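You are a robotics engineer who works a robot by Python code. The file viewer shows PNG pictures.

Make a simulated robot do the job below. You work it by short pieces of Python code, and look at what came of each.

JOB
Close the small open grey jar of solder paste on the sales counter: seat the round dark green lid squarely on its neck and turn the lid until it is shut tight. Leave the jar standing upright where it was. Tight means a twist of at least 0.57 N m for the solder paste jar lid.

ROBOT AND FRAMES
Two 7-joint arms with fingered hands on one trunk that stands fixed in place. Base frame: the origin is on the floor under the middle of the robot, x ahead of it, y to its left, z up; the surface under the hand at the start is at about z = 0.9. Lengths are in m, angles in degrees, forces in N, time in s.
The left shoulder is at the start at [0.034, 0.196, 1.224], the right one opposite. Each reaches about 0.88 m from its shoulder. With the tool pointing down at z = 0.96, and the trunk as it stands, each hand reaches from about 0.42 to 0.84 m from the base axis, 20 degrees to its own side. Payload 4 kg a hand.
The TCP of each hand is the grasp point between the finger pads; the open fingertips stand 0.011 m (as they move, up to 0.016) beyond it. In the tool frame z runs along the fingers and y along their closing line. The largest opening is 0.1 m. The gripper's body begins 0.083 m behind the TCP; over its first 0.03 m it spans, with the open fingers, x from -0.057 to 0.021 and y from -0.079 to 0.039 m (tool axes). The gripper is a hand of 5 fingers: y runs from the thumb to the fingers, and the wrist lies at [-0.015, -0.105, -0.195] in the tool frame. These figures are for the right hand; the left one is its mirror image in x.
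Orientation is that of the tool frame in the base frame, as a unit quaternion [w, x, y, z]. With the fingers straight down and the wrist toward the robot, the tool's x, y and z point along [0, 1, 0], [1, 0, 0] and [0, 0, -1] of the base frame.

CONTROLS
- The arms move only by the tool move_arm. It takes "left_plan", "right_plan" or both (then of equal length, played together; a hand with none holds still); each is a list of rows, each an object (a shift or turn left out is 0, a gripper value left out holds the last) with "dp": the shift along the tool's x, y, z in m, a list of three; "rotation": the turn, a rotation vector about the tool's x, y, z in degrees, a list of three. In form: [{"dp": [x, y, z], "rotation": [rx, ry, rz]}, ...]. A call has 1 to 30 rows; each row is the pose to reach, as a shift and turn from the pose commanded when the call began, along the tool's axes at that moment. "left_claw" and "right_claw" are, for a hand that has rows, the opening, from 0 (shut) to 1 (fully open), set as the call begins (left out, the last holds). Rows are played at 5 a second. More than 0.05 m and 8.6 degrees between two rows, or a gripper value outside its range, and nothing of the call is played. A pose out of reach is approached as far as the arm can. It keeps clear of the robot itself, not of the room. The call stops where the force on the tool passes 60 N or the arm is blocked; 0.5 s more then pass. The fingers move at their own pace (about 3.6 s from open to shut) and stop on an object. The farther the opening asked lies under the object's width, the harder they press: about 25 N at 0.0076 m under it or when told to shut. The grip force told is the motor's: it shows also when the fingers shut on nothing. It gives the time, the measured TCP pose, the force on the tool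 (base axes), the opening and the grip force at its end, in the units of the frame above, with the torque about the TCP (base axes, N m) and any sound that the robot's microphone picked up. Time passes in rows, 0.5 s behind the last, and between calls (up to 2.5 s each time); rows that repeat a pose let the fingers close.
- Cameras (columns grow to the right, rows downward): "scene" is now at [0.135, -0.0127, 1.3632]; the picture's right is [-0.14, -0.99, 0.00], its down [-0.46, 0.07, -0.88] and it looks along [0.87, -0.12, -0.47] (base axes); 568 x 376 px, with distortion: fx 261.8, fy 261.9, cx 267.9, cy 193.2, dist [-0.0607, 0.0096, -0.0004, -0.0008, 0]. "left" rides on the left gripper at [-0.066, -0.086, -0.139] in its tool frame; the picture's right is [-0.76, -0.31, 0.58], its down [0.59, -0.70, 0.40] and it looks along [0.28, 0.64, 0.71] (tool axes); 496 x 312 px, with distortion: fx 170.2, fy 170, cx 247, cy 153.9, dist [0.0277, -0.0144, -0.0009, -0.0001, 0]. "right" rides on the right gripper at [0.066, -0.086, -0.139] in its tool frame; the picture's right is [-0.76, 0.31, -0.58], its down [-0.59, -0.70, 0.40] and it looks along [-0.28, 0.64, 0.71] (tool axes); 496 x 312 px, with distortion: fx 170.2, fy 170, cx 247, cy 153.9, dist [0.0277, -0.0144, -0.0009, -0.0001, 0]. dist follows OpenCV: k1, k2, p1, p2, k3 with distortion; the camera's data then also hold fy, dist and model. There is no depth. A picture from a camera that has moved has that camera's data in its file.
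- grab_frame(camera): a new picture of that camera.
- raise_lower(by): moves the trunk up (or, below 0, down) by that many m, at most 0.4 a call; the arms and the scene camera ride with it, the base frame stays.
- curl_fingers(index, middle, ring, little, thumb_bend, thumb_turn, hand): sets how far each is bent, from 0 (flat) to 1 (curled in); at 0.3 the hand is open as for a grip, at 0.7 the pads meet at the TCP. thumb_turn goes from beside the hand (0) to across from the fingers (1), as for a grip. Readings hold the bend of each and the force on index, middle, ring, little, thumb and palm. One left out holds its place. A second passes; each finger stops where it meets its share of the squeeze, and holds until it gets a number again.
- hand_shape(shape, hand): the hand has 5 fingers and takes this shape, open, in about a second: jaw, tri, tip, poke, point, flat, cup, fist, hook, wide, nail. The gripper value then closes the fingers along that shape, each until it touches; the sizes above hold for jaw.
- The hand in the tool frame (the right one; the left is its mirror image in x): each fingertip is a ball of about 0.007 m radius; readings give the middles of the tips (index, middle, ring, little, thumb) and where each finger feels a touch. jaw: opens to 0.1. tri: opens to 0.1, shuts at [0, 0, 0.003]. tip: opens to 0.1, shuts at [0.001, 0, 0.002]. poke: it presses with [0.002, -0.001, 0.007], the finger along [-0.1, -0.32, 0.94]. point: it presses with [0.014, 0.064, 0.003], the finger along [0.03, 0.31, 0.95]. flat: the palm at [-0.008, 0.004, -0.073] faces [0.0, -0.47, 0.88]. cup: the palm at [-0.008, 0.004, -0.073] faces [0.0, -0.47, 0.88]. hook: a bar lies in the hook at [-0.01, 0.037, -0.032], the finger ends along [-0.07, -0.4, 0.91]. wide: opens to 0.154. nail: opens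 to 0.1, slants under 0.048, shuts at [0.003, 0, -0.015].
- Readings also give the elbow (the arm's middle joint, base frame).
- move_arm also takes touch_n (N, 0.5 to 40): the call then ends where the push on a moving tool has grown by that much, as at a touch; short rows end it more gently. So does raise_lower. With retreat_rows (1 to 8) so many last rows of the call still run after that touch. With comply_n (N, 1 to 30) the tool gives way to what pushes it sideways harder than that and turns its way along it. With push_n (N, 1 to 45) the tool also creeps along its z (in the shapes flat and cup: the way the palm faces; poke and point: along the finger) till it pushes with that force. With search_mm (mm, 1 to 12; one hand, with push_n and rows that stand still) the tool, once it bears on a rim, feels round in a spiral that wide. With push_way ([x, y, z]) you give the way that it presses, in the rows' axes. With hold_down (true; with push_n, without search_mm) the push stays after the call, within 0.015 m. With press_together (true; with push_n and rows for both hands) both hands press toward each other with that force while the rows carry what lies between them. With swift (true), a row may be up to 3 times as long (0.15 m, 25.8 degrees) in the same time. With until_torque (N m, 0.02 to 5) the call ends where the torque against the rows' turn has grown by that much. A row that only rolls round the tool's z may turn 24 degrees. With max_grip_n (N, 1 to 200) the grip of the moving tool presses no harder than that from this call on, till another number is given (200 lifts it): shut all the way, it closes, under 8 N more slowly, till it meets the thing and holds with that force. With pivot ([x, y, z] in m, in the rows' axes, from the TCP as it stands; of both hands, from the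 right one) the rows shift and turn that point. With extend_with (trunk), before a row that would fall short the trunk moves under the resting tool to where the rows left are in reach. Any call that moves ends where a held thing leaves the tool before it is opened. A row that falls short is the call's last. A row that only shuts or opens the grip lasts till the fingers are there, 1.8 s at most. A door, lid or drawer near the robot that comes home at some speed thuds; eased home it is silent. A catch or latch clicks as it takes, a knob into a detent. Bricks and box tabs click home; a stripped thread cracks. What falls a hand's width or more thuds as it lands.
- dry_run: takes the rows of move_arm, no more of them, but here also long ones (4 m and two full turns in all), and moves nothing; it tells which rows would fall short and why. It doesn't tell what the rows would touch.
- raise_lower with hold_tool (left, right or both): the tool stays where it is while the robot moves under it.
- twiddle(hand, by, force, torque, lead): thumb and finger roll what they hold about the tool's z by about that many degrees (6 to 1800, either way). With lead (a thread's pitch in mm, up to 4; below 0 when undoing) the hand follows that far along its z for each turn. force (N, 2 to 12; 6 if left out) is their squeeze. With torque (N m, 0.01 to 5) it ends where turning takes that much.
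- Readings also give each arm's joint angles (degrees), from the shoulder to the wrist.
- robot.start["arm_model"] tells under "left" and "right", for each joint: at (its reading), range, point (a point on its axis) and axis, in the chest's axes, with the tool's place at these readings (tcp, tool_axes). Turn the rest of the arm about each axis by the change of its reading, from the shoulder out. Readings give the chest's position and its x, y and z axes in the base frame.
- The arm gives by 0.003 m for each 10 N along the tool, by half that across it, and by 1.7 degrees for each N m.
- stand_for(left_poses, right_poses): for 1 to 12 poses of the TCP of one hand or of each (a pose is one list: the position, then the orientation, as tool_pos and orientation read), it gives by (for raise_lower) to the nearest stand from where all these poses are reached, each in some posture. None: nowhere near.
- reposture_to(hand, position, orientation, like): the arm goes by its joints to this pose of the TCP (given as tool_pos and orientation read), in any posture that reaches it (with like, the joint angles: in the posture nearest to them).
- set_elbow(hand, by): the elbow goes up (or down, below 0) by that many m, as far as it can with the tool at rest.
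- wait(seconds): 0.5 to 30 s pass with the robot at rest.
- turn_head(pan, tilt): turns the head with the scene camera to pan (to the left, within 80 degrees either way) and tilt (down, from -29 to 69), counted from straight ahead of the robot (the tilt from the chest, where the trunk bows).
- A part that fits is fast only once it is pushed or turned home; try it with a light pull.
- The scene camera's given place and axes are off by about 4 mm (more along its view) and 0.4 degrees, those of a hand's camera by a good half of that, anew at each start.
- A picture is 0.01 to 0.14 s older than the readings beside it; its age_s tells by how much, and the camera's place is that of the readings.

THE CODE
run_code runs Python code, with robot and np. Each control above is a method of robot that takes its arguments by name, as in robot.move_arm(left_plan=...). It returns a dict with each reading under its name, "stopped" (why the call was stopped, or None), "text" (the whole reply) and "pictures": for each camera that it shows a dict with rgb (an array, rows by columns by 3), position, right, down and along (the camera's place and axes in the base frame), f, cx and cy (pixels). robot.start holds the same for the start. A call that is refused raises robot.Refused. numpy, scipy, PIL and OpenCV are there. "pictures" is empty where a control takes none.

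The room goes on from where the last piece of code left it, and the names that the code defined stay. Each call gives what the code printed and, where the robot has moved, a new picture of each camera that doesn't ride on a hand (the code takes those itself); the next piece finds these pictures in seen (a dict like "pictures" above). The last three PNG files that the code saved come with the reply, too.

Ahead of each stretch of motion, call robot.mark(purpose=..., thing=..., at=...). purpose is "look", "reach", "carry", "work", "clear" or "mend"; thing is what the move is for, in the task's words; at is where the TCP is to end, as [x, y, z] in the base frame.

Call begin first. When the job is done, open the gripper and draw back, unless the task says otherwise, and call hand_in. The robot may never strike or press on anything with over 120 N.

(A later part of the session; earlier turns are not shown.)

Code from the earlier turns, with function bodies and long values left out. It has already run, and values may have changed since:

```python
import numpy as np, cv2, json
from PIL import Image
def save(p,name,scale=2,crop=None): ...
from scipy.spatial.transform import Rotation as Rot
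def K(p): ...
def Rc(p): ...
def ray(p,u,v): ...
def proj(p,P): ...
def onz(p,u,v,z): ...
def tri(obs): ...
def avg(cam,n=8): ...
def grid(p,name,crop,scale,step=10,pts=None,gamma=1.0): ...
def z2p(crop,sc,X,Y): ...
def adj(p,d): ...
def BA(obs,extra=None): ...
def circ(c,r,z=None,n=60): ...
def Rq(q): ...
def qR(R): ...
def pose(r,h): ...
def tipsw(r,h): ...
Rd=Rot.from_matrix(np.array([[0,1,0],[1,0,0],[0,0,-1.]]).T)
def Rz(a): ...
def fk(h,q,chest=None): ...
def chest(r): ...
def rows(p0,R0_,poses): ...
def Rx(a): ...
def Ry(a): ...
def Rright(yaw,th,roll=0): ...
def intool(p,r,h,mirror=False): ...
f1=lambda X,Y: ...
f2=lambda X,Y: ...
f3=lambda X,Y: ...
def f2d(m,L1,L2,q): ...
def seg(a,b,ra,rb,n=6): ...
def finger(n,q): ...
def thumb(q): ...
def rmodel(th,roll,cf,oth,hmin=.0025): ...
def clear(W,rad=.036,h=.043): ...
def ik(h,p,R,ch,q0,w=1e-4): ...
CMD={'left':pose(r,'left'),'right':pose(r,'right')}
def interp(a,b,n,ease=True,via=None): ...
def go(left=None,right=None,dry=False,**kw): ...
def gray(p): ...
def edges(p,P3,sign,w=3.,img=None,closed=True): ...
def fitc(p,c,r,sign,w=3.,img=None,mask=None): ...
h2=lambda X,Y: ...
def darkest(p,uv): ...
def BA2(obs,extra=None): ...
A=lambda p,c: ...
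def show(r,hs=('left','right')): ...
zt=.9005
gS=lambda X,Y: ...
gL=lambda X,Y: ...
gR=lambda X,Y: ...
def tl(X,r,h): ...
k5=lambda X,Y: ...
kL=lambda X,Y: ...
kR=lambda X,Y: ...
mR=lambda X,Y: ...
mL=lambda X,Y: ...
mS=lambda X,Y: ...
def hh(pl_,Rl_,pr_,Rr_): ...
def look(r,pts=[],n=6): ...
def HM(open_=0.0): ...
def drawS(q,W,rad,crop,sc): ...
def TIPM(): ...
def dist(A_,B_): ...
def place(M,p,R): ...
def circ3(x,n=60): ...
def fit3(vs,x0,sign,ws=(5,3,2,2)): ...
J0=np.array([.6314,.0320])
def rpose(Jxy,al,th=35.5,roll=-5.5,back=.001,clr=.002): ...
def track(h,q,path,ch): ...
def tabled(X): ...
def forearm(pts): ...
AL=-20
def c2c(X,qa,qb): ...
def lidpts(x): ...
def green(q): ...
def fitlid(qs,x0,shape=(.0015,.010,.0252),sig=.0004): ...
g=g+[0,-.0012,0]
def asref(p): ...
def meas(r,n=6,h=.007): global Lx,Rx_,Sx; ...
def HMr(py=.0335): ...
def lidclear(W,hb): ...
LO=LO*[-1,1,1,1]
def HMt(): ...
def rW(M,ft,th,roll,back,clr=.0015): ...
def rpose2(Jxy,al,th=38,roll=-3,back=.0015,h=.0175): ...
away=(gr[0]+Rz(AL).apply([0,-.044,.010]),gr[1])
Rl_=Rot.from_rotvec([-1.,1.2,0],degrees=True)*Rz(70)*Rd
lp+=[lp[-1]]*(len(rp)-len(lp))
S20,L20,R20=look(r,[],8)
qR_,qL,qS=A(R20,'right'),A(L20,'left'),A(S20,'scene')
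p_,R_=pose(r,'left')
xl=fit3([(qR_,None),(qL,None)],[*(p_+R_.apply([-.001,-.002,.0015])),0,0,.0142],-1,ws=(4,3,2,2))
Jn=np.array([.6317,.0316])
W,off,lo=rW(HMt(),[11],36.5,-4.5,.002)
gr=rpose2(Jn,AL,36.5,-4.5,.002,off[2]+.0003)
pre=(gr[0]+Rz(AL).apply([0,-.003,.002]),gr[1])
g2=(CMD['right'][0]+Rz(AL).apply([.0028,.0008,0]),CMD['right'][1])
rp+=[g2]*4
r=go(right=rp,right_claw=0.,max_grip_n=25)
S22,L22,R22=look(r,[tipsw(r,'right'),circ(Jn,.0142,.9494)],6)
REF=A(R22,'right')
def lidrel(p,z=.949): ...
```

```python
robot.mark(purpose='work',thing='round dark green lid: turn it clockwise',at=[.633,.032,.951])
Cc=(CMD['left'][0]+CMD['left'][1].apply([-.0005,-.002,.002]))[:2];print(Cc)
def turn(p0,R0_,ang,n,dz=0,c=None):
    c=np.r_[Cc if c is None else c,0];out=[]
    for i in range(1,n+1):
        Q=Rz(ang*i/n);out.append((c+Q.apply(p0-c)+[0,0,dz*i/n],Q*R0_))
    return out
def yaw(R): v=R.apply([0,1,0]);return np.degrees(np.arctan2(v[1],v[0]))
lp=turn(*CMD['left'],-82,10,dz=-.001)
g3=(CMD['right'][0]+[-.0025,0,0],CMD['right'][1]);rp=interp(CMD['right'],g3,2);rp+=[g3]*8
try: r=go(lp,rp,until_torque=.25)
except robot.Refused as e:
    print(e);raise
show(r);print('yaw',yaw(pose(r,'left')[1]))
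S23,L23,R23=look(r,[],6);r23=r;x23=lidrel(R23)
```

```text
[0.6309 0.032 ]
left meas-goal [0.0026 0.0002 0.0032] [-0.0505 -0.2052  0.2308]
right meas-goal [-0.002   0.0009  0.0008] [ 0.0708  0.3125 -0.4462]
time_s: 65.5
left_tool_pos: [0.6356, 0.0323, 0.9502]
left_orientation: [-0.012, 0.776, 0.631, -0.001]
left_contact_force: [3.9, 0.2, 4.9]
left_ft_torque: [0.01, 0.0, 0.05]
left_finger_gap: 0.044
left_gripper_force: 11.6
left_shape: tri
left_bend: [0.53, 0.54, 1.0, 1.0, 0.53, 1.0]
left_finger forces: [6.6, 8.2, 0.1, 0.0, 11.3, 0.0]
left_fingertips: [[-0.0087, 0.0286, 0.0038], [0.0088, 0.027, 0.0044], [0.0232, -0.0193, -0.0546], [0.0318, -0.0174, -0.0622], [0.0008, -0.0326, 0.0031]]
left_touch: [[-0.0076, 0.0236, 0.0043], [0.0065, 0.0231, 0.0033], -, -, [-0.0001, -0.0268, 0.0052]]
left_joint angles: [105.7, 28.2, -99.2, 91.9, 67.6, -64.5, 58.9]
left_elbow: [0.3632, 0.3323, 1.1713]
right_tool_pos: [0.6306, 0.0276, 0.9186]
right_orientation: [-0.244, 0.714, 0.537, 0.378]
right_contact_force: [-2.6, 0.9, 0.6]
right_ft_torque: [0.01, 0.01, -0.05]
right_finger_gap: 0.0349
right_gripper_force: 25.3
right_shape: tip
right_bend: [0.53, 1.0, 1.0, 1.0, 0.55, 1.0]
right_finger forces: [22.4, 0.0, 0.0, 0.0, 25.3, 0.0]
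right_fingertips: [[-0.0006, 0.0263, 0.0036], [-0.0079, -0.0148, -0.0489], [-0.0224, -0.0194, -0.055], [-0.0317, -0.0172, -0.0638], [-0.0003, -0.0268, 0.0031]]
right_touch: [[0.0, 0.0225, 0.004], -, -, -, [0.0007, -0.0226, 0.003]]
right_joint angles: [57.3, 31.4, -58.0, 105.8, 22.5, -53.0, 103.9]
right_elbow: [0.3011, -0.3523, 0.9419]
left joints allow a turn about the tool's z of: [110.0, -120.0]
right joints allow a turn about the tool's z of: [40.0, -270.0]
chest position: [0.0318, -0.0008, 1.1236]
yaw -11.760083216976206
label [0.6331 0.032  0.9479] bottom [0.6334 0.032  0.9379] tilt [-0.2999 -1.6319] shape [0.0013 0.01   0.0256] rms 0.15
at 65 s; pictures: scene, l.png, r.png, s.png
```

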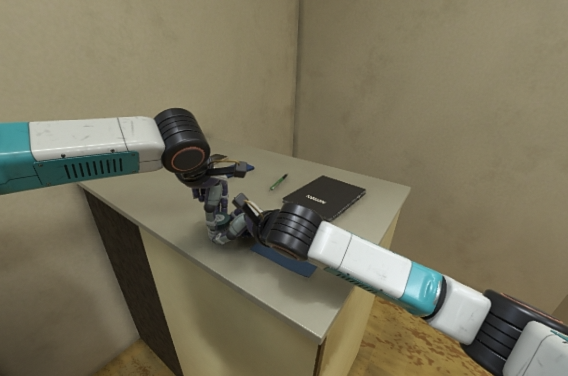

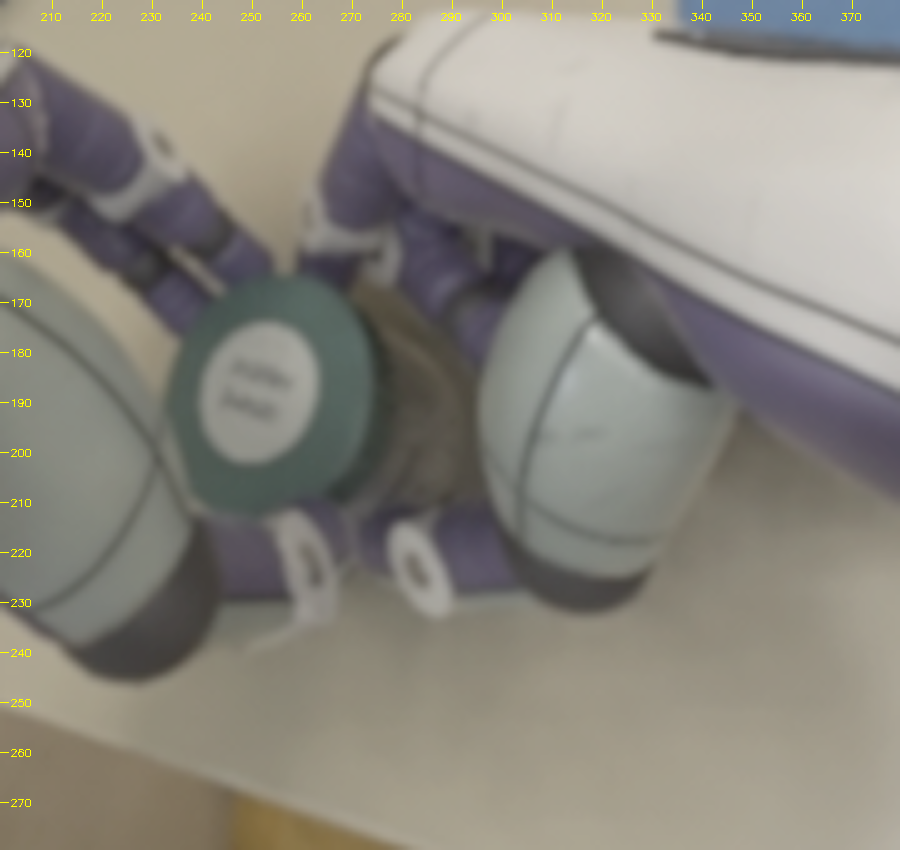

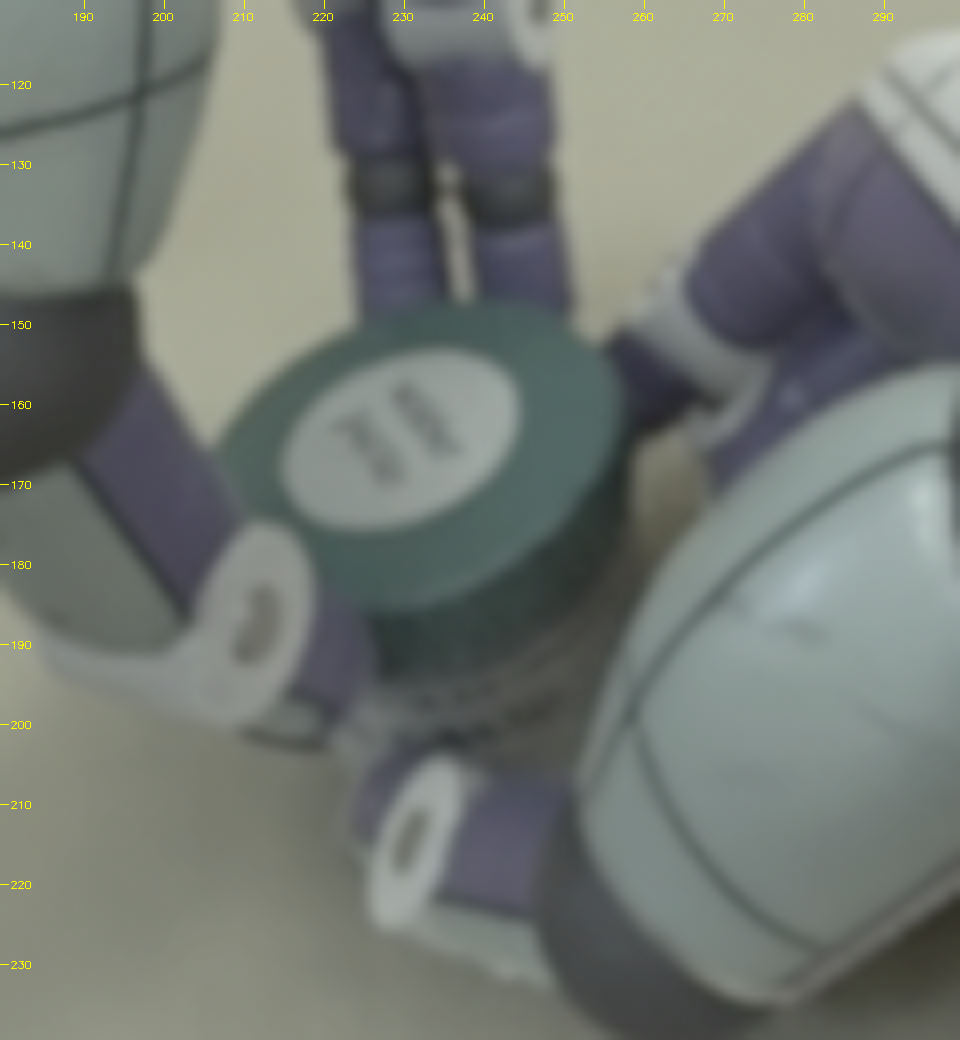

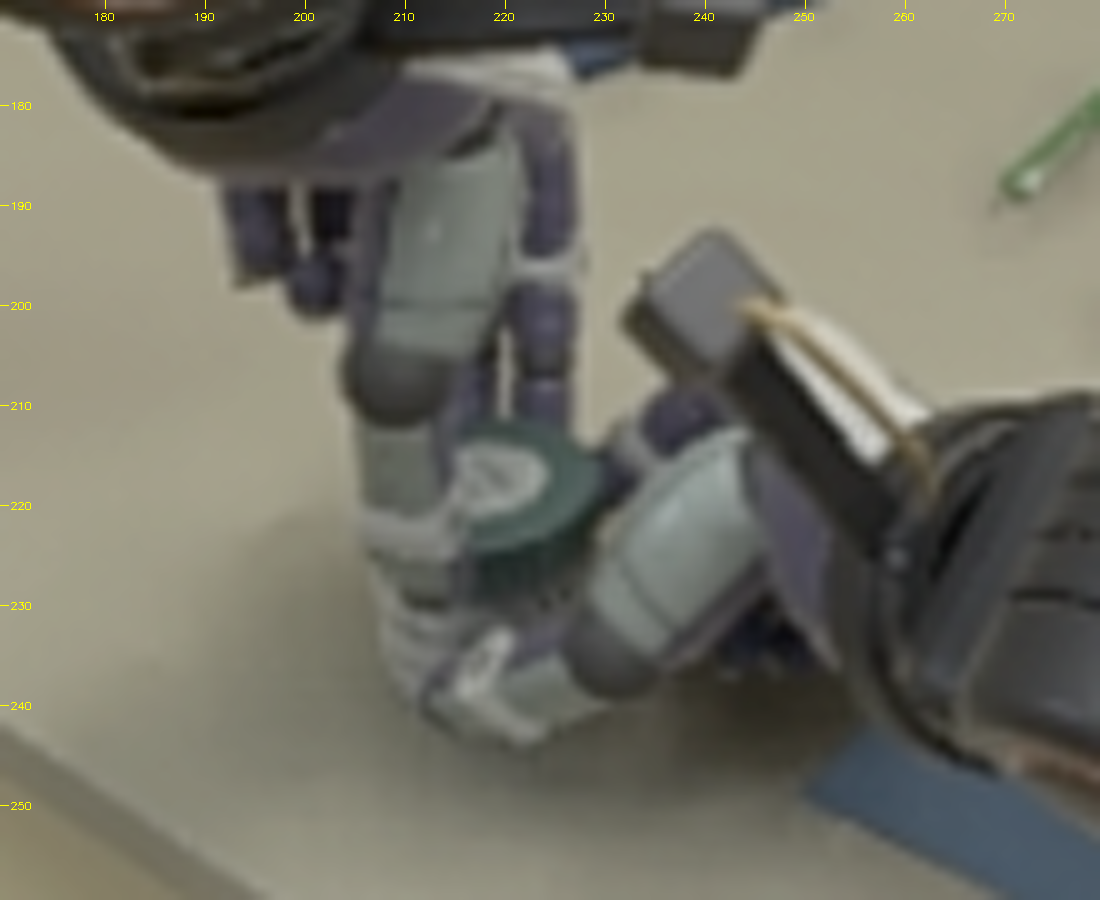

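```python
Cc=np.array([.6332,.0322])
Wr=place(HMt(),*pose(r,'right'))
for z in(.949,.946): print(z,[(y,round(dist(place(LO,np.r_[Cc,z],Rz(y)*Rd),Wr)[0]*1000)) for y in range(80,-31,-10)])
def rewind(z,y1=70):
    y0=yaw(CMD['left'][1]);p0=np.r_[Cc,z]
    lp=interp(CMD['left'],(p0,Rz(y0)*Rd),3)+[(p0,Rz(y0)*Rd)]
    n=int(np.ceil(abs(y1-y0)/17));lp+=[(p0,Rz(y0+(y1-y0)*i/n)*Rd) for i in range(1,n+1)]
    robot.mark(purpose='reach',thing='round dark green lid: next stroke',at=[float(x) for x in p0])
    return go(lp,left_claw=.59)
def stroke(z,y1=-13,tq=.25,grip=14,dz=-.0022,step=8.4,nclose=5):
    R0_=CMD['left'][1];y0=yaw(R0_);p0=np.r_[Cc,z]+R0_.apply([.0003,.002,0])
    lp=interp(CMD['left'],(p0,R0_),nclose)
    lp+=turn(p0,R0_,y1-y0,int(np.ceil(abs(y1-y0)/step)),dz=dz)
    robot.mark(purpose='work',thing='round dark green lid: turn it clockwise',at=[float(x) for x in lp[-1][0]])
    return go(lp,left_claw=0.,max_grip_n=grip,until_torque=tq)
r=rewind(.9497);show(r)
R24=avg('right',4);x24=lidrel(R24);a=grid(REF|{'rgb':R24['rgb']},None,(180,110,300,240),6,gamma=.7)
Image.fromarray(a).save('r0.png')
if not r['stopped'] and np.linalg.norm(x24[:3]-x23[:3])<.002 and np.degrees(np.linalg.norm(x24[3:5]))<3:
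    r=stroke(.9497);show(r);print('yaw',yaw(pose(r,'left')[1]))
    S25,L25,R25=look(r,[],6);r25=r;x25=lidrel(R25)
    Image.fromarray(np.hstack([a,grid(REF|{'rgb':R25['rgb']},None,(180,110,300,240),6,gamma=.7)])).save('r.png')
```

```text
0.949 [(80, -3), (70, 0), (60, 1), (50, 2), (40, 4), (30, 4), (20, 6), (10, 6), (0, 6), (-10, 2), (-20, 1), (-30, -3)]
0.946 [(80, -3), (70, -2), (60, -1), (50, 0), (40, 3), (30, 3), (20, 5), (10, 4), (0, 3), (-10, -1), (-20, -1), (-30, -5)]
left meas-goal [0.0004 0.0009 0.0009] [-0.1128  0.0199 -0.0359]
time_s: 68.6
left_tool_pos: [0.6336, 0.0331, 0.9506]
left_orientation: [0.0, 0.174, 0.985, -0.001]
left_contact_force: [-0.5, 1.1, 1.3]
left_ft_torque: [-0.04, 0.01, -0.03]
left_finger_gap: 0.0591
left_gripper_force: 0.0
left_shape: tri
left_bend: [0.46, 0.46, 0.93, 0.96, 0.46, 1.0]
left_finger forces: [0.0, 0.0, 0.0, 0.0, 0.1, 0.0]
left_fingertips: [[-0.0098, 0.0372, 0.0038], [0.0087, 0.0369, 0.0043], [0.0243, -0.017, -0.0403], [0.0328, -0.0154, -0.0489], [0.0003, -0.0358, 0.003]]
left_touch: [-, -, -, -, [-0.0024, -0.04, 0.0111]]
left_joint angles: [103.8, 5.0, -99.1, 65.1, 71.2, -108.4, 125.3]
left_elbow: [0.3907, 0.1984, 1.166]
right_tool_pos: [0.6314, 0.025, 0.9168]
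right_orientation: [-0.244, 0.713, 0.538, 0.377]
right_contact_force: [0.1, 0.2, 1.2]
right_ft_torque: [0.07, 0.05, 0.05]
right_finger_gap: 0.037
right_gripper_force: 25.0
right_shape: tip
right_bend: [0.53, 1.0, 1.0, 1.0, 0.55, 1.0]
right_finger forces: [23.2, 0.0, 0.0, 0.0, 23.3, 0.1]
right_fingertips: [[0.0042, 0.0264, 0.0039], [-0.0079, -0.0148, -0.0489], [-0.0224, -0.0194, -0.055], [-0.0317, -0.0172, -0.0638], [-0.0008, -0.0273, 0.0035]]
right_touch: [[0.0031, 0.0231, 0.0037], [-0.0019, 0.0012, -0.0405], -, -, [-0.0015, -0.0221, 0.0034]]
right_joint angles: [57.3, 31.5, -58.0, 105.6, 22.8, -52.7, 103.8]
right_elbow: [0.3014, -0.3503, 0.9448]
left joints allow a turn about the tool's z of: [190.0, -40.0]
chest position: [0.0326, 0.0001, 1.1246]
label [0.6324 0.0325 0.9488] bottom [0.6328 0.0324 0.9388] tilt [-0.6189 -2.1383] shape [0.0013 0.01   0.0256] rms 0.25
left meas-goal [0.001  0.001  0.0018] [ 0.3035 -0.1976  0.0156]
time_s: 73.1
left_tool_pos: [0.6362, 0.033, 0.9493]
left_orientation: [-0.001, 0.783, 0.623, 0.003]
left_contact_force: [3.2, 2.8, 1.3]
left_ft_torque: [0.0, 0.01, 0.03]
left_finger_gap: 0.0393
left_gripper_force: 13.6
left_shape: tri
left_bend: [0.53, 0.56, 1.0, 1.0, 0.52, 1.0]
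left_finger forces: [9.0, 8.7, 0.1, 0.0, 13.9, 0.1]
left_fingertips: [[-0.0086, 0.0269, 0.0042], [0.009, 0.0251, 0.0034], [0.0225, -0.0185, -0.0551], [0.0326, -0.0161, -0.0618], [-0.0007, -0.0334, 0.0031]]
left_touch: [[-0.0082, 0.0234, 0.0035], [0.0071, 0.0213, 0.0041], -, -, [-0.002, -0.0282, 0.0032]]
left_joint angles: [104.5, 29.1, -98.4, 92.5, 66.1, -63.2, 58.3]
left_elbow: [0.3618, 0.3348, 1.1689]
right_tool_pos: [0.6308, 0.0277, 0.9191]
right_orientation: [-0.244, 0.712, 0.539, 0.379]
right_contact_force: [-3.3, -1.5, 0.3]
right_ft_torque: [-0.03, -0.09, -0.04]
right_finger_gap: 0.0364
right_gripper_force: 25.1
right_shape: tip
right_bend: [0.53, 1.0, 1.0, 1.0, 0.57, 1.0]
right_finger forces: [22.9, 0.0, 0.0, 0.0, 24.8, 0.0]
right_fingertips: [[0.0001, 0.0281, 0.0041], [-0.0079, -0.0148, -0.0489], [-0.0224, -0.0194, -0.055], [-0.0317, -0.0172, -0.0638], [-0.001, -0.0263, 0.0018]]
right_touch: [[-0.0003, 0.0242, 0.0044], -, -, -, [-0.0012, -0.0217, 0.0021]]
right_joint angles: [57.1, 31.5, -58.0, 105.8, 22.5, -52.6, 103.9]
right_elbow: [0.299, -0.3516, 0.9447]
left joints allow a turn about the tool's z of: [110.0, -120.0]
chest position: [0.0321, 0.0004, 1.1259]
yaw -12.98480300353326
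label [0.6326 0.0297 0.9474] bottom [0.6332 0.0301 0.9374] tilt [ 2.1789 -3.6389] shape [0.0013 0.01   0.0256] rms 0.12
at 73 s; pictures: scene, l.png, s.png, r.png
```

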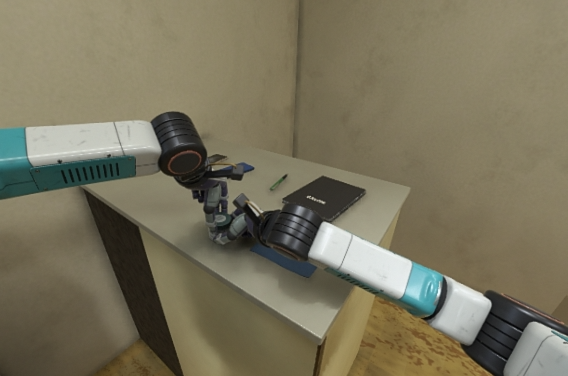

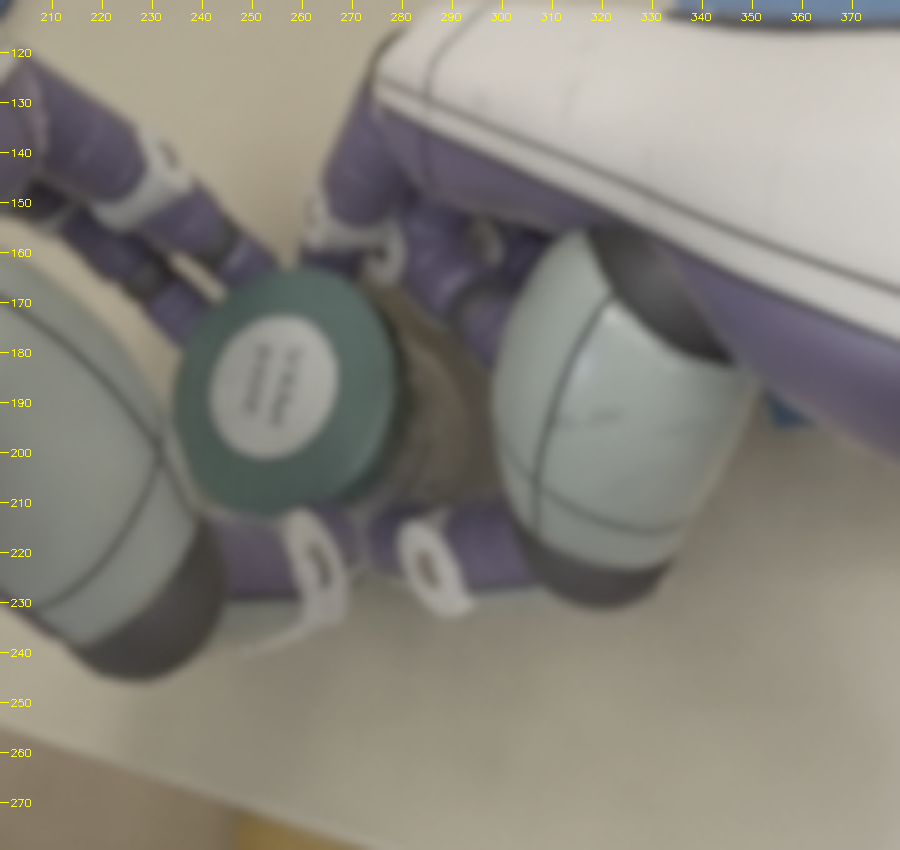

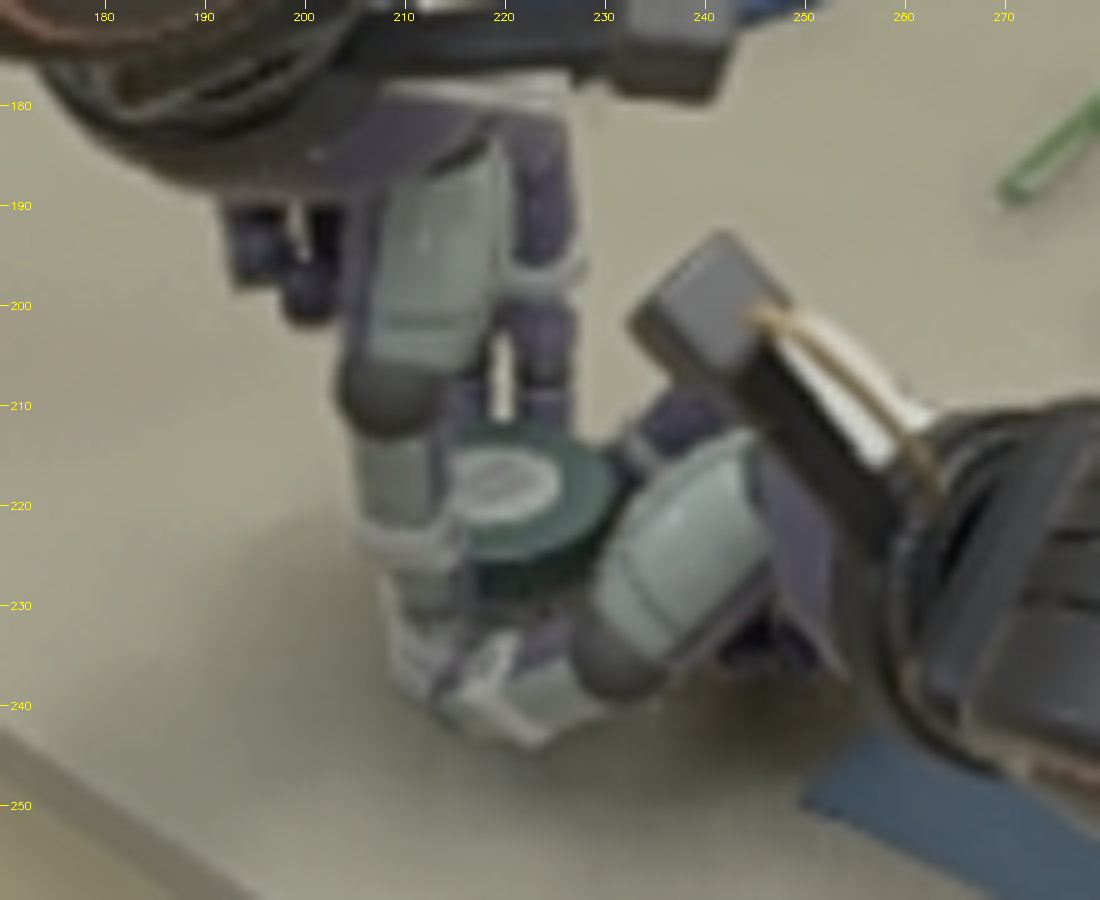

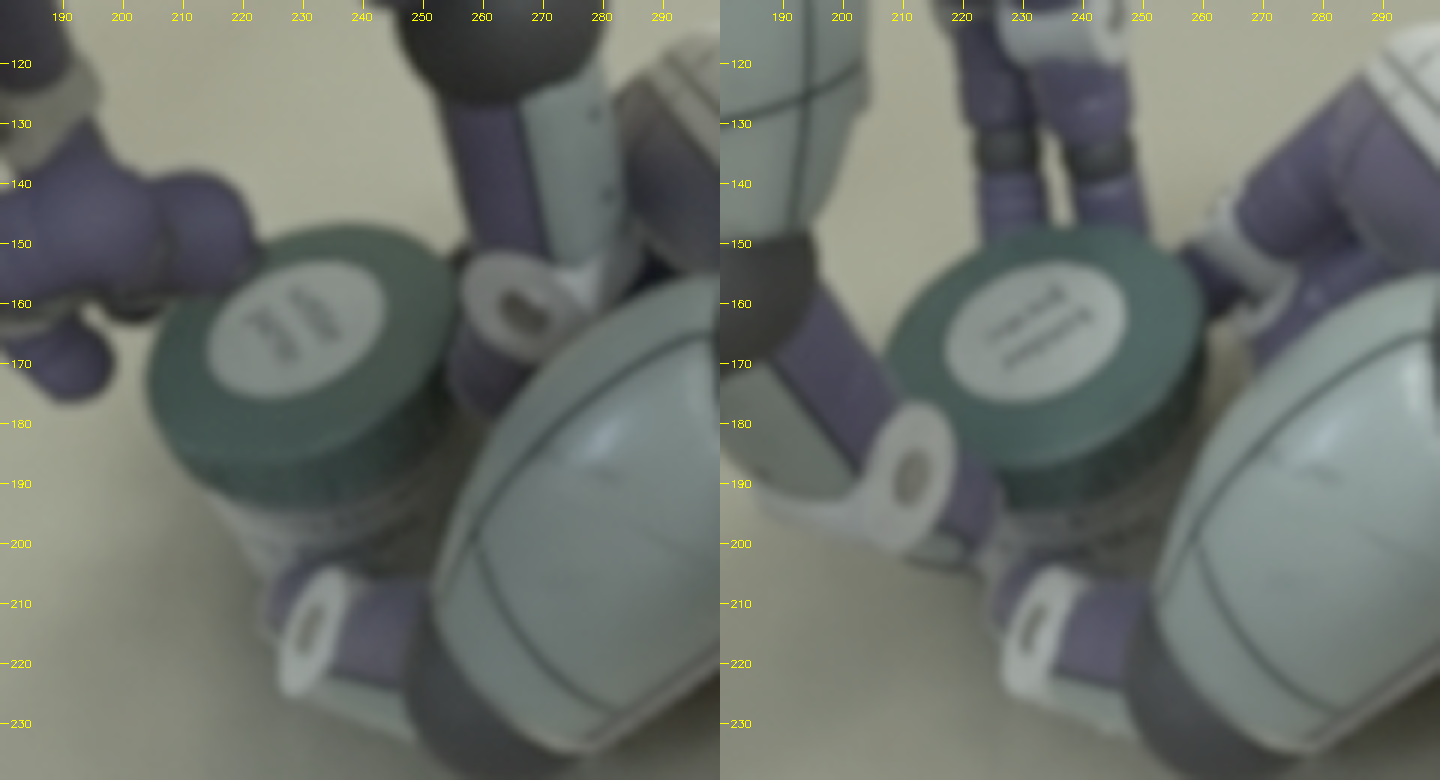

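```python
Cc=np.array([.6334,.0328])
r=rewind(.949,64);show(r)
S26,L26,R26=look(r,[],8);r26=r;x26=lidrel(R26)
n_=Rot.from_rotvec([x26[3],x26[4],0]).apply([0,0,1])
body=[circ3(np.r_[x26[:3]-n_*h,x26[3:5],.025]) for h in(.016,.045)]
a=grid(asref(R26),None,(185,135,285,235),7,pts=lidpts(x26)[:1]+body,gamma=.55);b=grid(asref(R22),None,(185,135,285,235),7,pts=lidpts(x26)[:1]+body,gamma=.55)
Image.fromarray(np.hstack([a,b])).save('r.png')
Image.fromarray(np.hstack([grid(S26,None,(190,195,250,255),11,gamma=.6),grid(S22,None,(190,195,250,255),11,gamma=.6)])).save('s.png')
```

```text
left meas-goal [-0.0009  0.0007  0.0005] [-0.1375 -0.0859  0.0967]
time_s: 77.2
left_tool_pos: [0.6325, 0.0335, 0.9495]
left_orientation: [0.001, 0.224, 0.974, -0.001]
left_contact_force: [-0.8, 0.3, 1.0]
left_ft_torque: [-0.03, 0.05, -0.03]
left_finger_gap: 0.0585
left_gripper_force: 0.0
left_shape: tri
left_bend: [0.47, 0.46, 0.93, 0.96, 0.46, 1.0]
left_finger forces: [0.0, 0.0, 0.0, 0.1, 0.0, 0.1]
left_fingertips: [[-0.0091, 0.0357, 0.0037], [0.0091, 0.0372, 0.0045], [0.0233, -0.0156, -0.0415], [0.0329, -0.0158, -0.0487], [0.0008, -0.0372, 0.0023]]
left_touch: [-, -, -, -, [-0.0018, -0.0402, 0.0116]]
left_joint angles: [103.3, 7.1, -98.1, 69.0, 68.5, -106.6, 121.7]
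left_elbow: [0.3918, 0.2095, 1.164]
right_tool_pos: [0.6326, 0.0265, 0.9155]
right_orientation: [-0.244, 0.713, 0.538, 0.378]
right_contact_force: [1.0, -1.1, -1.6]
right_ft_torque: [0.06, 0.02, 0.06]
right_finger_gap: 0.0364
right_gripper_force: 24.8
right_shape: tip
right_bend: [0.52, 1.0, 1.0, 1.0, 0.55, 1.0]
right_finger forces: [23.3, 0.0, 0.0, 0.1, 23.3, 0.0]
right_fingertips: [[0.0001, 0.0281, 0.0041], [-0.0079, -0.0148, -0.0489], [-0.0224, -0.0194, -0.055], [-0.0317, -0.0172, -0.0638], [-0.0004, -0.0254, 0.0021]]
right_touch: [[0.0007, 0.0239, 0.0031], [-0.0013, -0.0027, -0.041], -, -, [-0.0006, -0.0208, 0.0028]]
right_joint angles: [57.2, 31.4, -58.0, 105.4, 22.7, -52.4, 103.8]
right_elbow: [0.303, -0.3509, 0.9472]
left joints allow a turn about the tool's z of: [190.0, -40.0]
chest position: [0.0323, 0.0004, 1.1262]
label [0.634  0.0312 0.9473] bottom [0.6343 0.0313 0.9373] tilt [ 0.4357 -1.7873] shape [0.0013 0.01   0.0256] rms 0.22
at 77 s; pictures: scene, l.png, r.png, s.png
```

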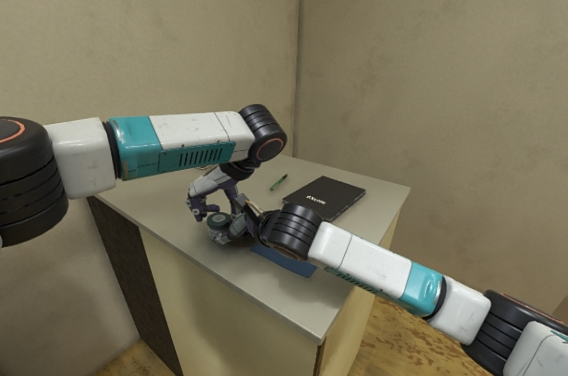

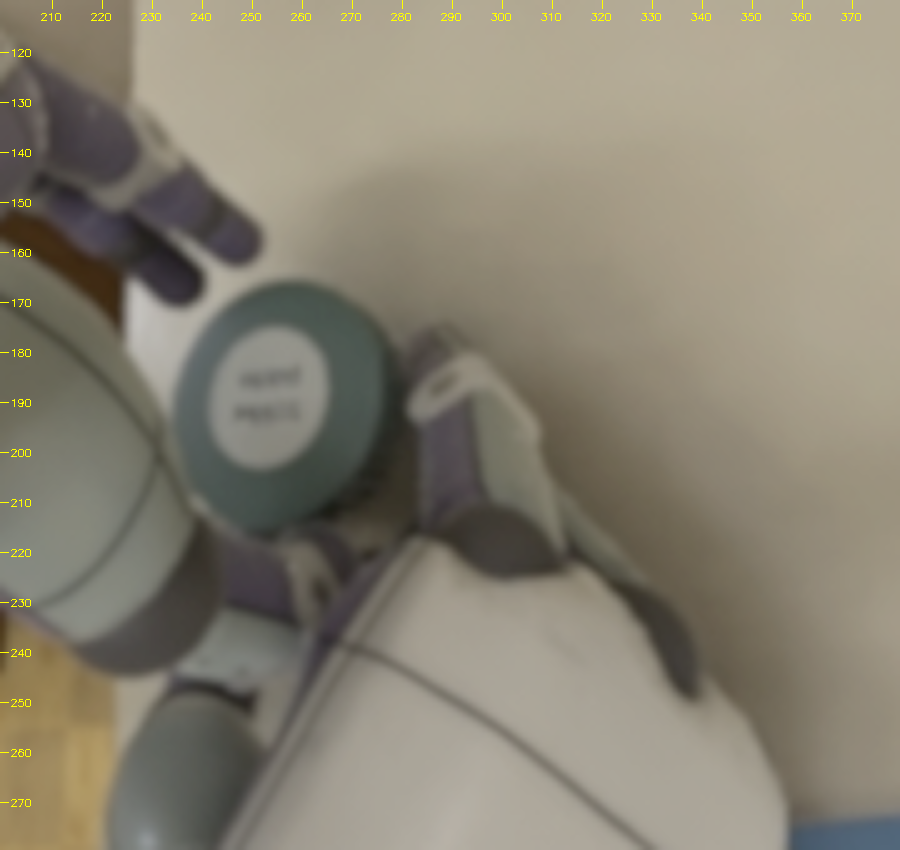

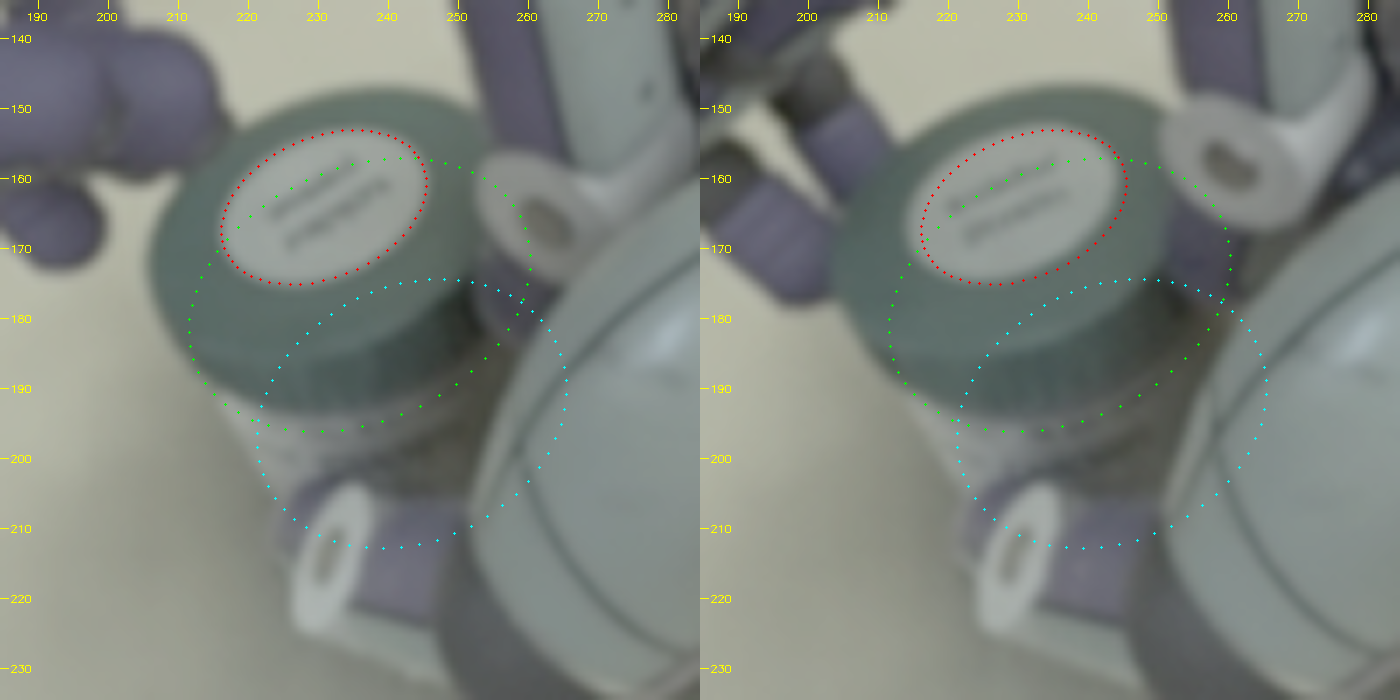

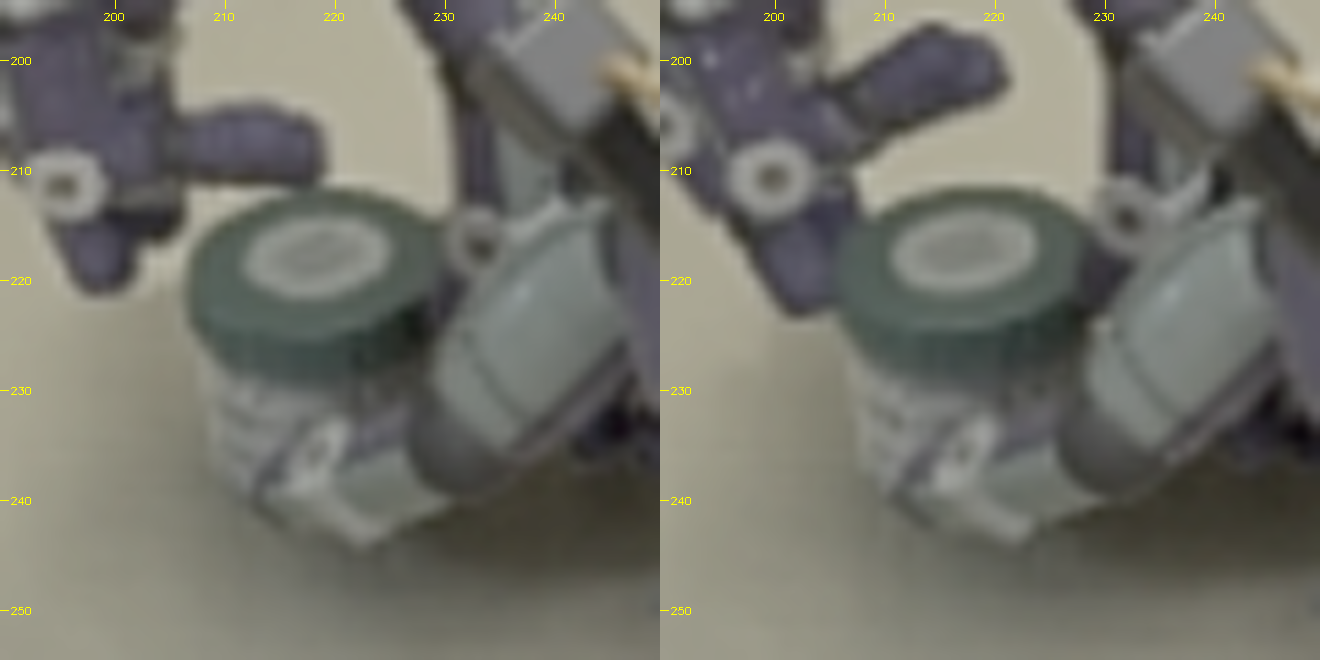

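```python
def stroke(z,y1=-10,tq=.25,grip=14,dz=-.0025,step=8.4,nclose=5,ff=(.0018,0),oy=.0028):
    R0_=CMD['left'][1];y0=yaw(R0_);p0=np.r_[Cc,z]+R0_.apply([.0005,oy,0])
    lp=interp(CMD['left'],(p0,R0_),nclose)
    T=turn(p0,R0_,y1-y0,int(np.ceil(abs(y1-y0)/step)),dz=dz)
    lp+=[(p+np.r_[ff,0]*(i+1)/len(T),R) for i,(p,R) in enumerate(T)]
    robot.mark(purpose='work',thing='round dark green lid: turn it clockwise',at=[float(x) for x in lp[-1][0]])
    global LP;LP=lp
    return go(lp,left_claw=0.,max_grip_n=grip,until_torque=tq)
r=stroke(.9483);show(r);print('yaw',yaw(pose(r,'left')[1]))
S27,L27,R27=look(r,[],6);r27=r;x27=lidrel(R27)
```

```text
left meas-goal [-0.0006 -0.0006  0.0038] [ 0.1613 -0.0141  0.271 ]
time_s: 81.5
left_tool_pos: [0.6374, 0.0322, 0.9496]
left_orientation: [-0.001, 0.765, 0.645, 0.001]
left_contact_force: [-1.0, -0.6, 5.8]
left_ft_torque: [0.01, 0.14, 0.04]
left_finger_gap: 0.0398
left_gripper_force: 14.7
left_shape: tri
left_bend: [0.55, 0.56, 1.0, 1.0, 0.51, 1.0]
left_finger forces: [8.1, 8.2, 0.0, 0.0, 16.8, 0.0]
left_fingertips: [[-0.0091, 0.0262, 0.0033], [0.0094, 0.024, 0.0046], [0.0237, -0.0192, -0.0542], [0.0322, -0.0181, -0.0611], [-0.0006, -0.0342, 0.0029]]
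left_touch: [[-0.0082, 0.0227, 0.0042], [0.0083, 0.0205, 0.0042], -, -, [-0.0015, -0.0282, 0.0039]]
left_joint angles: [104.1, 28.4, -97.8, 92.1, 64.9, -65.4, 61.4]
left_elbow: [0.3651, 0.3346, 1.1646]
right_tool_pos: [0.6308, 0.0268, 0.9167]
right_orientation: [-0.244, 0.713, 0.538, 0.378]
right_contact_force: [-0.1, 1.9, -0.2]
right_ft_torque: [-0.01, 0.04, -0.06]
right_finger_gap: 0.0366
right_gripper_force: 25.1
right_shape: tip
right_bend: [0.52, 1.0, 1.0, 1.0, 0.58, 1.0]
right_finger forces: [23.8, 0.0, 0.1, 0.1, 23.9, 0.0]
right_fingertips: [[0.0001, 0.0281, 0.0041], [-0.0079, -0.0148, -0.0489], [-0.0224, -0.0194, -0.055], [-0.0317, -0.0172, -0.0638], [-0.001, -0.0266, 0.0017]]
right_touch: [[0.0003, 0.0245, 0.0031], -, -, -, [-0.001, -0.0215, 0.0026]]
right_joint angles: [57.2, 31.4, -58.0, 105.6, 22.6, -52.7, 103.9]
right_elbow: [0.3024, -0.3528, 0.9453]
left joints allow a turn about the tool's z of: [110.0, -120.0]
chest position: [0.0326, -0.0001, 1.1246]
yaw -9.729009535048839
label [0.6332 0.0313 0.9467] bottom [0.6335 0.0312 0.9367] tilt [-0.4634 -1.8448] shape [0.0013 0.01   0.0256] rms 0.25
at 82 s; pictures: scene, l.png, r.png, s.png
```

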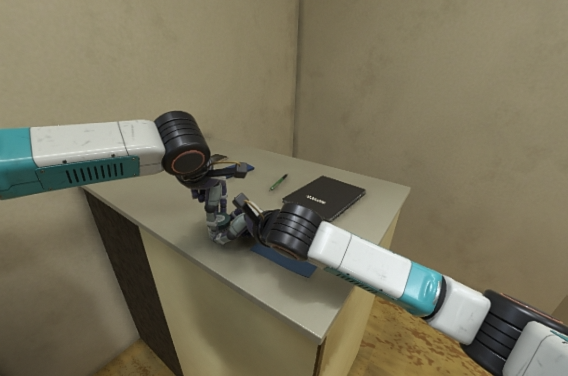

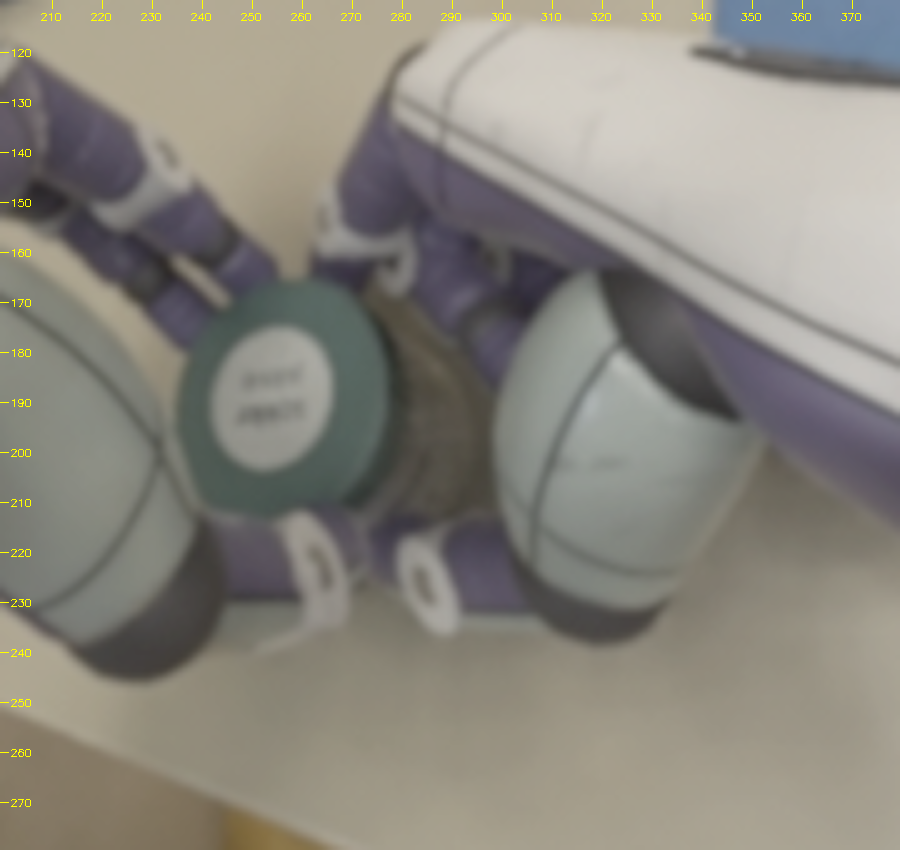

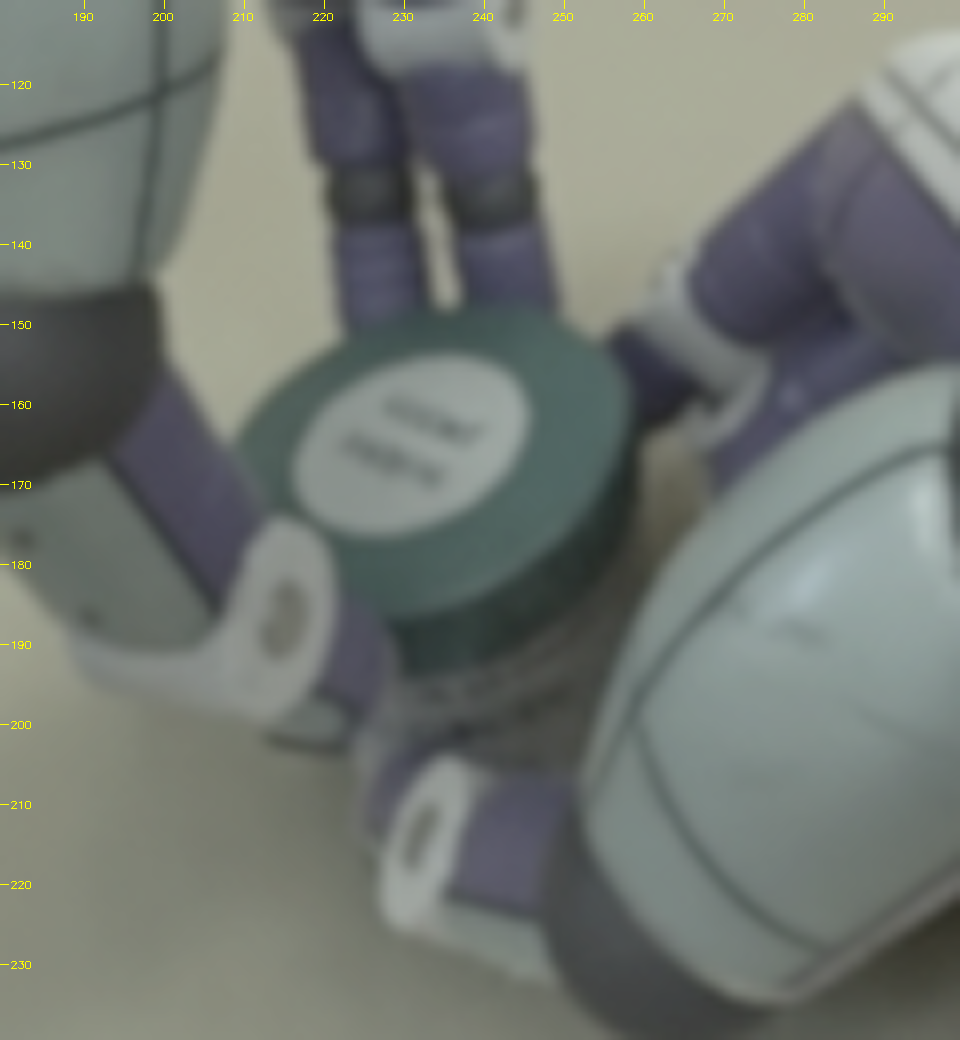

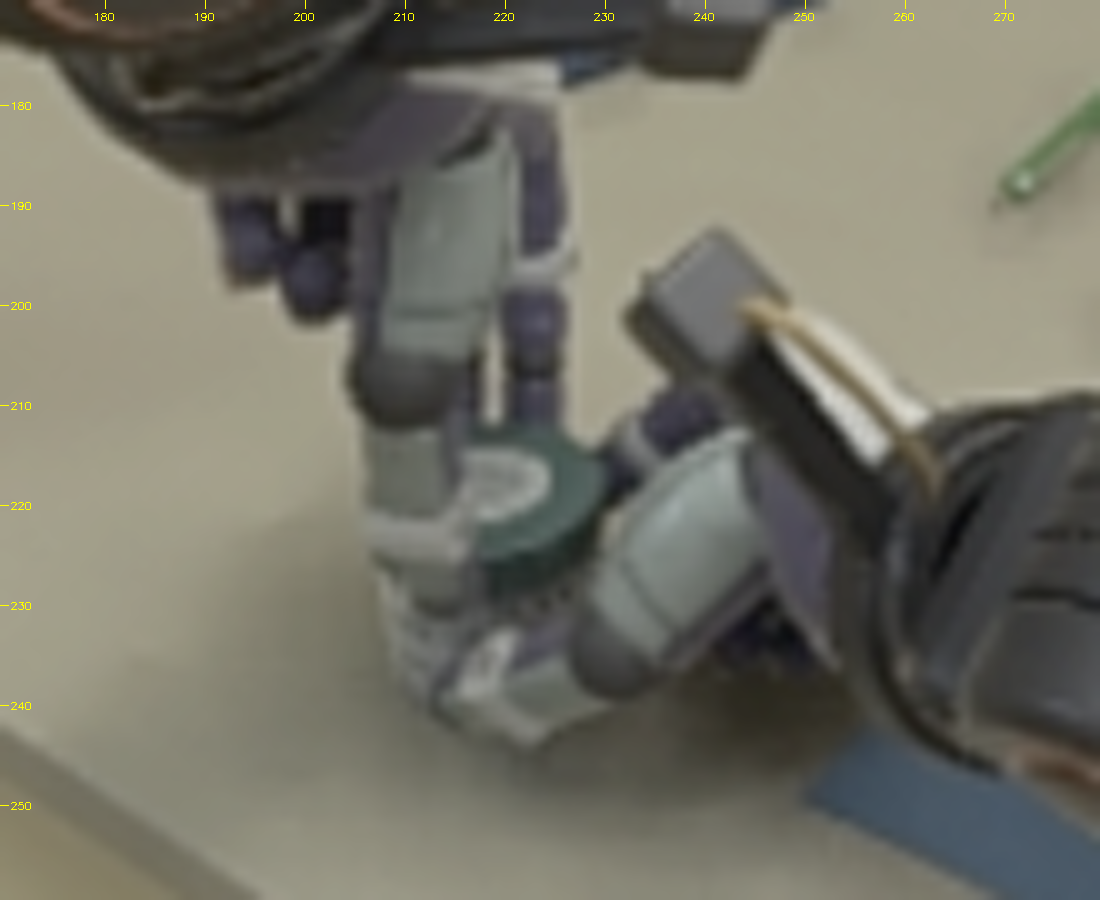

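```python
def rewind(z,y1=54,claw=.58):
    y0=yaw(CMD['left'][1]);p0=np.r_[Cc+[.0012,.0006],z]
    lp=interp(CMD['left'],(p0,Rz(y0)*Rd),3)+[(p0,Rz(y0)*Rd)]
    n=int(np.ceil(abs(y1-y0)/17));lp+=[(p0,Rz(y0+(y1-y0)*i/n)*Rd) for i in range(1,n+1)]
    robot.mark(purpose='reach',thing='round dark green lid: next stroke',at=[float(x) for x in p0])
    return go(lp,left_claw=claw)
def brief(r):
    print('t',r['time_s'],'stopped',r['stopped'],'yaw',round(yaw(pose(r,'left')[1]),1),[l for l in r['text'].split('\n') if 'sound' in l or 'heard' in l])
    for h in('left','right'): print('  ',h,*[f"{k}={r.get(h+'_'+k)}" for k in('tool_pos','contact_force','ft_torque','finger forces','touch')])
r=rewind(.9487);brief(r)
r=stroke(.9477,dz=-.002,ff=(.0012,0));brief(r)
S28,L28,R28=look(r,[],6);r28=r;x28=lidrel(R28)
```

```text
left meas-goal [-0.0021  0.0016  0.0023] [-0.1798 -0.1826 -0.0001]
t 83.6 stopped None yaw 54.0 []
   left tool_pos=[0.6325, 0.035, 0.951] contact_force=[0.1, 0.9, -0.5] ft_torque=[0.01, 0.02, 0.02] finger forces=[0.1, 0.1, 0.0, 0.0, 0.1, 0.0] touch=None
   right tool_pos=[0.6307, 0.0271, 0.9167] contact_force=[0.1, -0.4, 0.6] ft_torque=[-0.01, 0.0, -0.01] finger forces=[23.9, 0.0, 0.1, 0.0, 23.7, 0.1] touch=[[0.0003, 0.0236, 0.0033], None, None, None, [-0.0021, -0.0206, 0.0015]]
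left meas-goal [-0.0015  0.0023  0.0039] [-0.1345  0.3402 27.406 ]
t 87.5 stopped stopped in row 11 (left hand): the torque grew by the amount asked; the commanded pose is now the measured one yaw 17.4 []
   left tool_pos=[0.6359, 0.0351, 0.9496] contact_force=[0.8, -0.9, -0.5] ft_torque=[-0.03, 0.08, 0.32] finger forces=[7.5, 6.3, 0.1, 0.0, 14.3, 0.0] touch=[[-0.0081, 0.0221, 0.0042], [0.0065, 0.0221, 0.0048], None, None, [-0.0032, -0.029, 0.0054]]
   right tool_pos=[0.6325, 0.0269, 0.9164] contact_force=[-1.0, 1.2, -0.6] ft_torque=[-0.05, -0.1, -0.29] finger forces=[22.6, 0.0, 0.1, 0.0, 23.6, 0.1] touch=[[-0.0015, 0.024, 0.0046], None, None, None, [0.0011, -0.0211, 0.0019]]
label [0.634  0.0318 0.947 ] bottom [0.6343 0.0319 0.937 ] tilt [ 0.7052 -1.8664] shape [0.0013 0.01   0.0256] rms 0.49
at 87 s; pictures: scene, l.png, r.png, s.png
```

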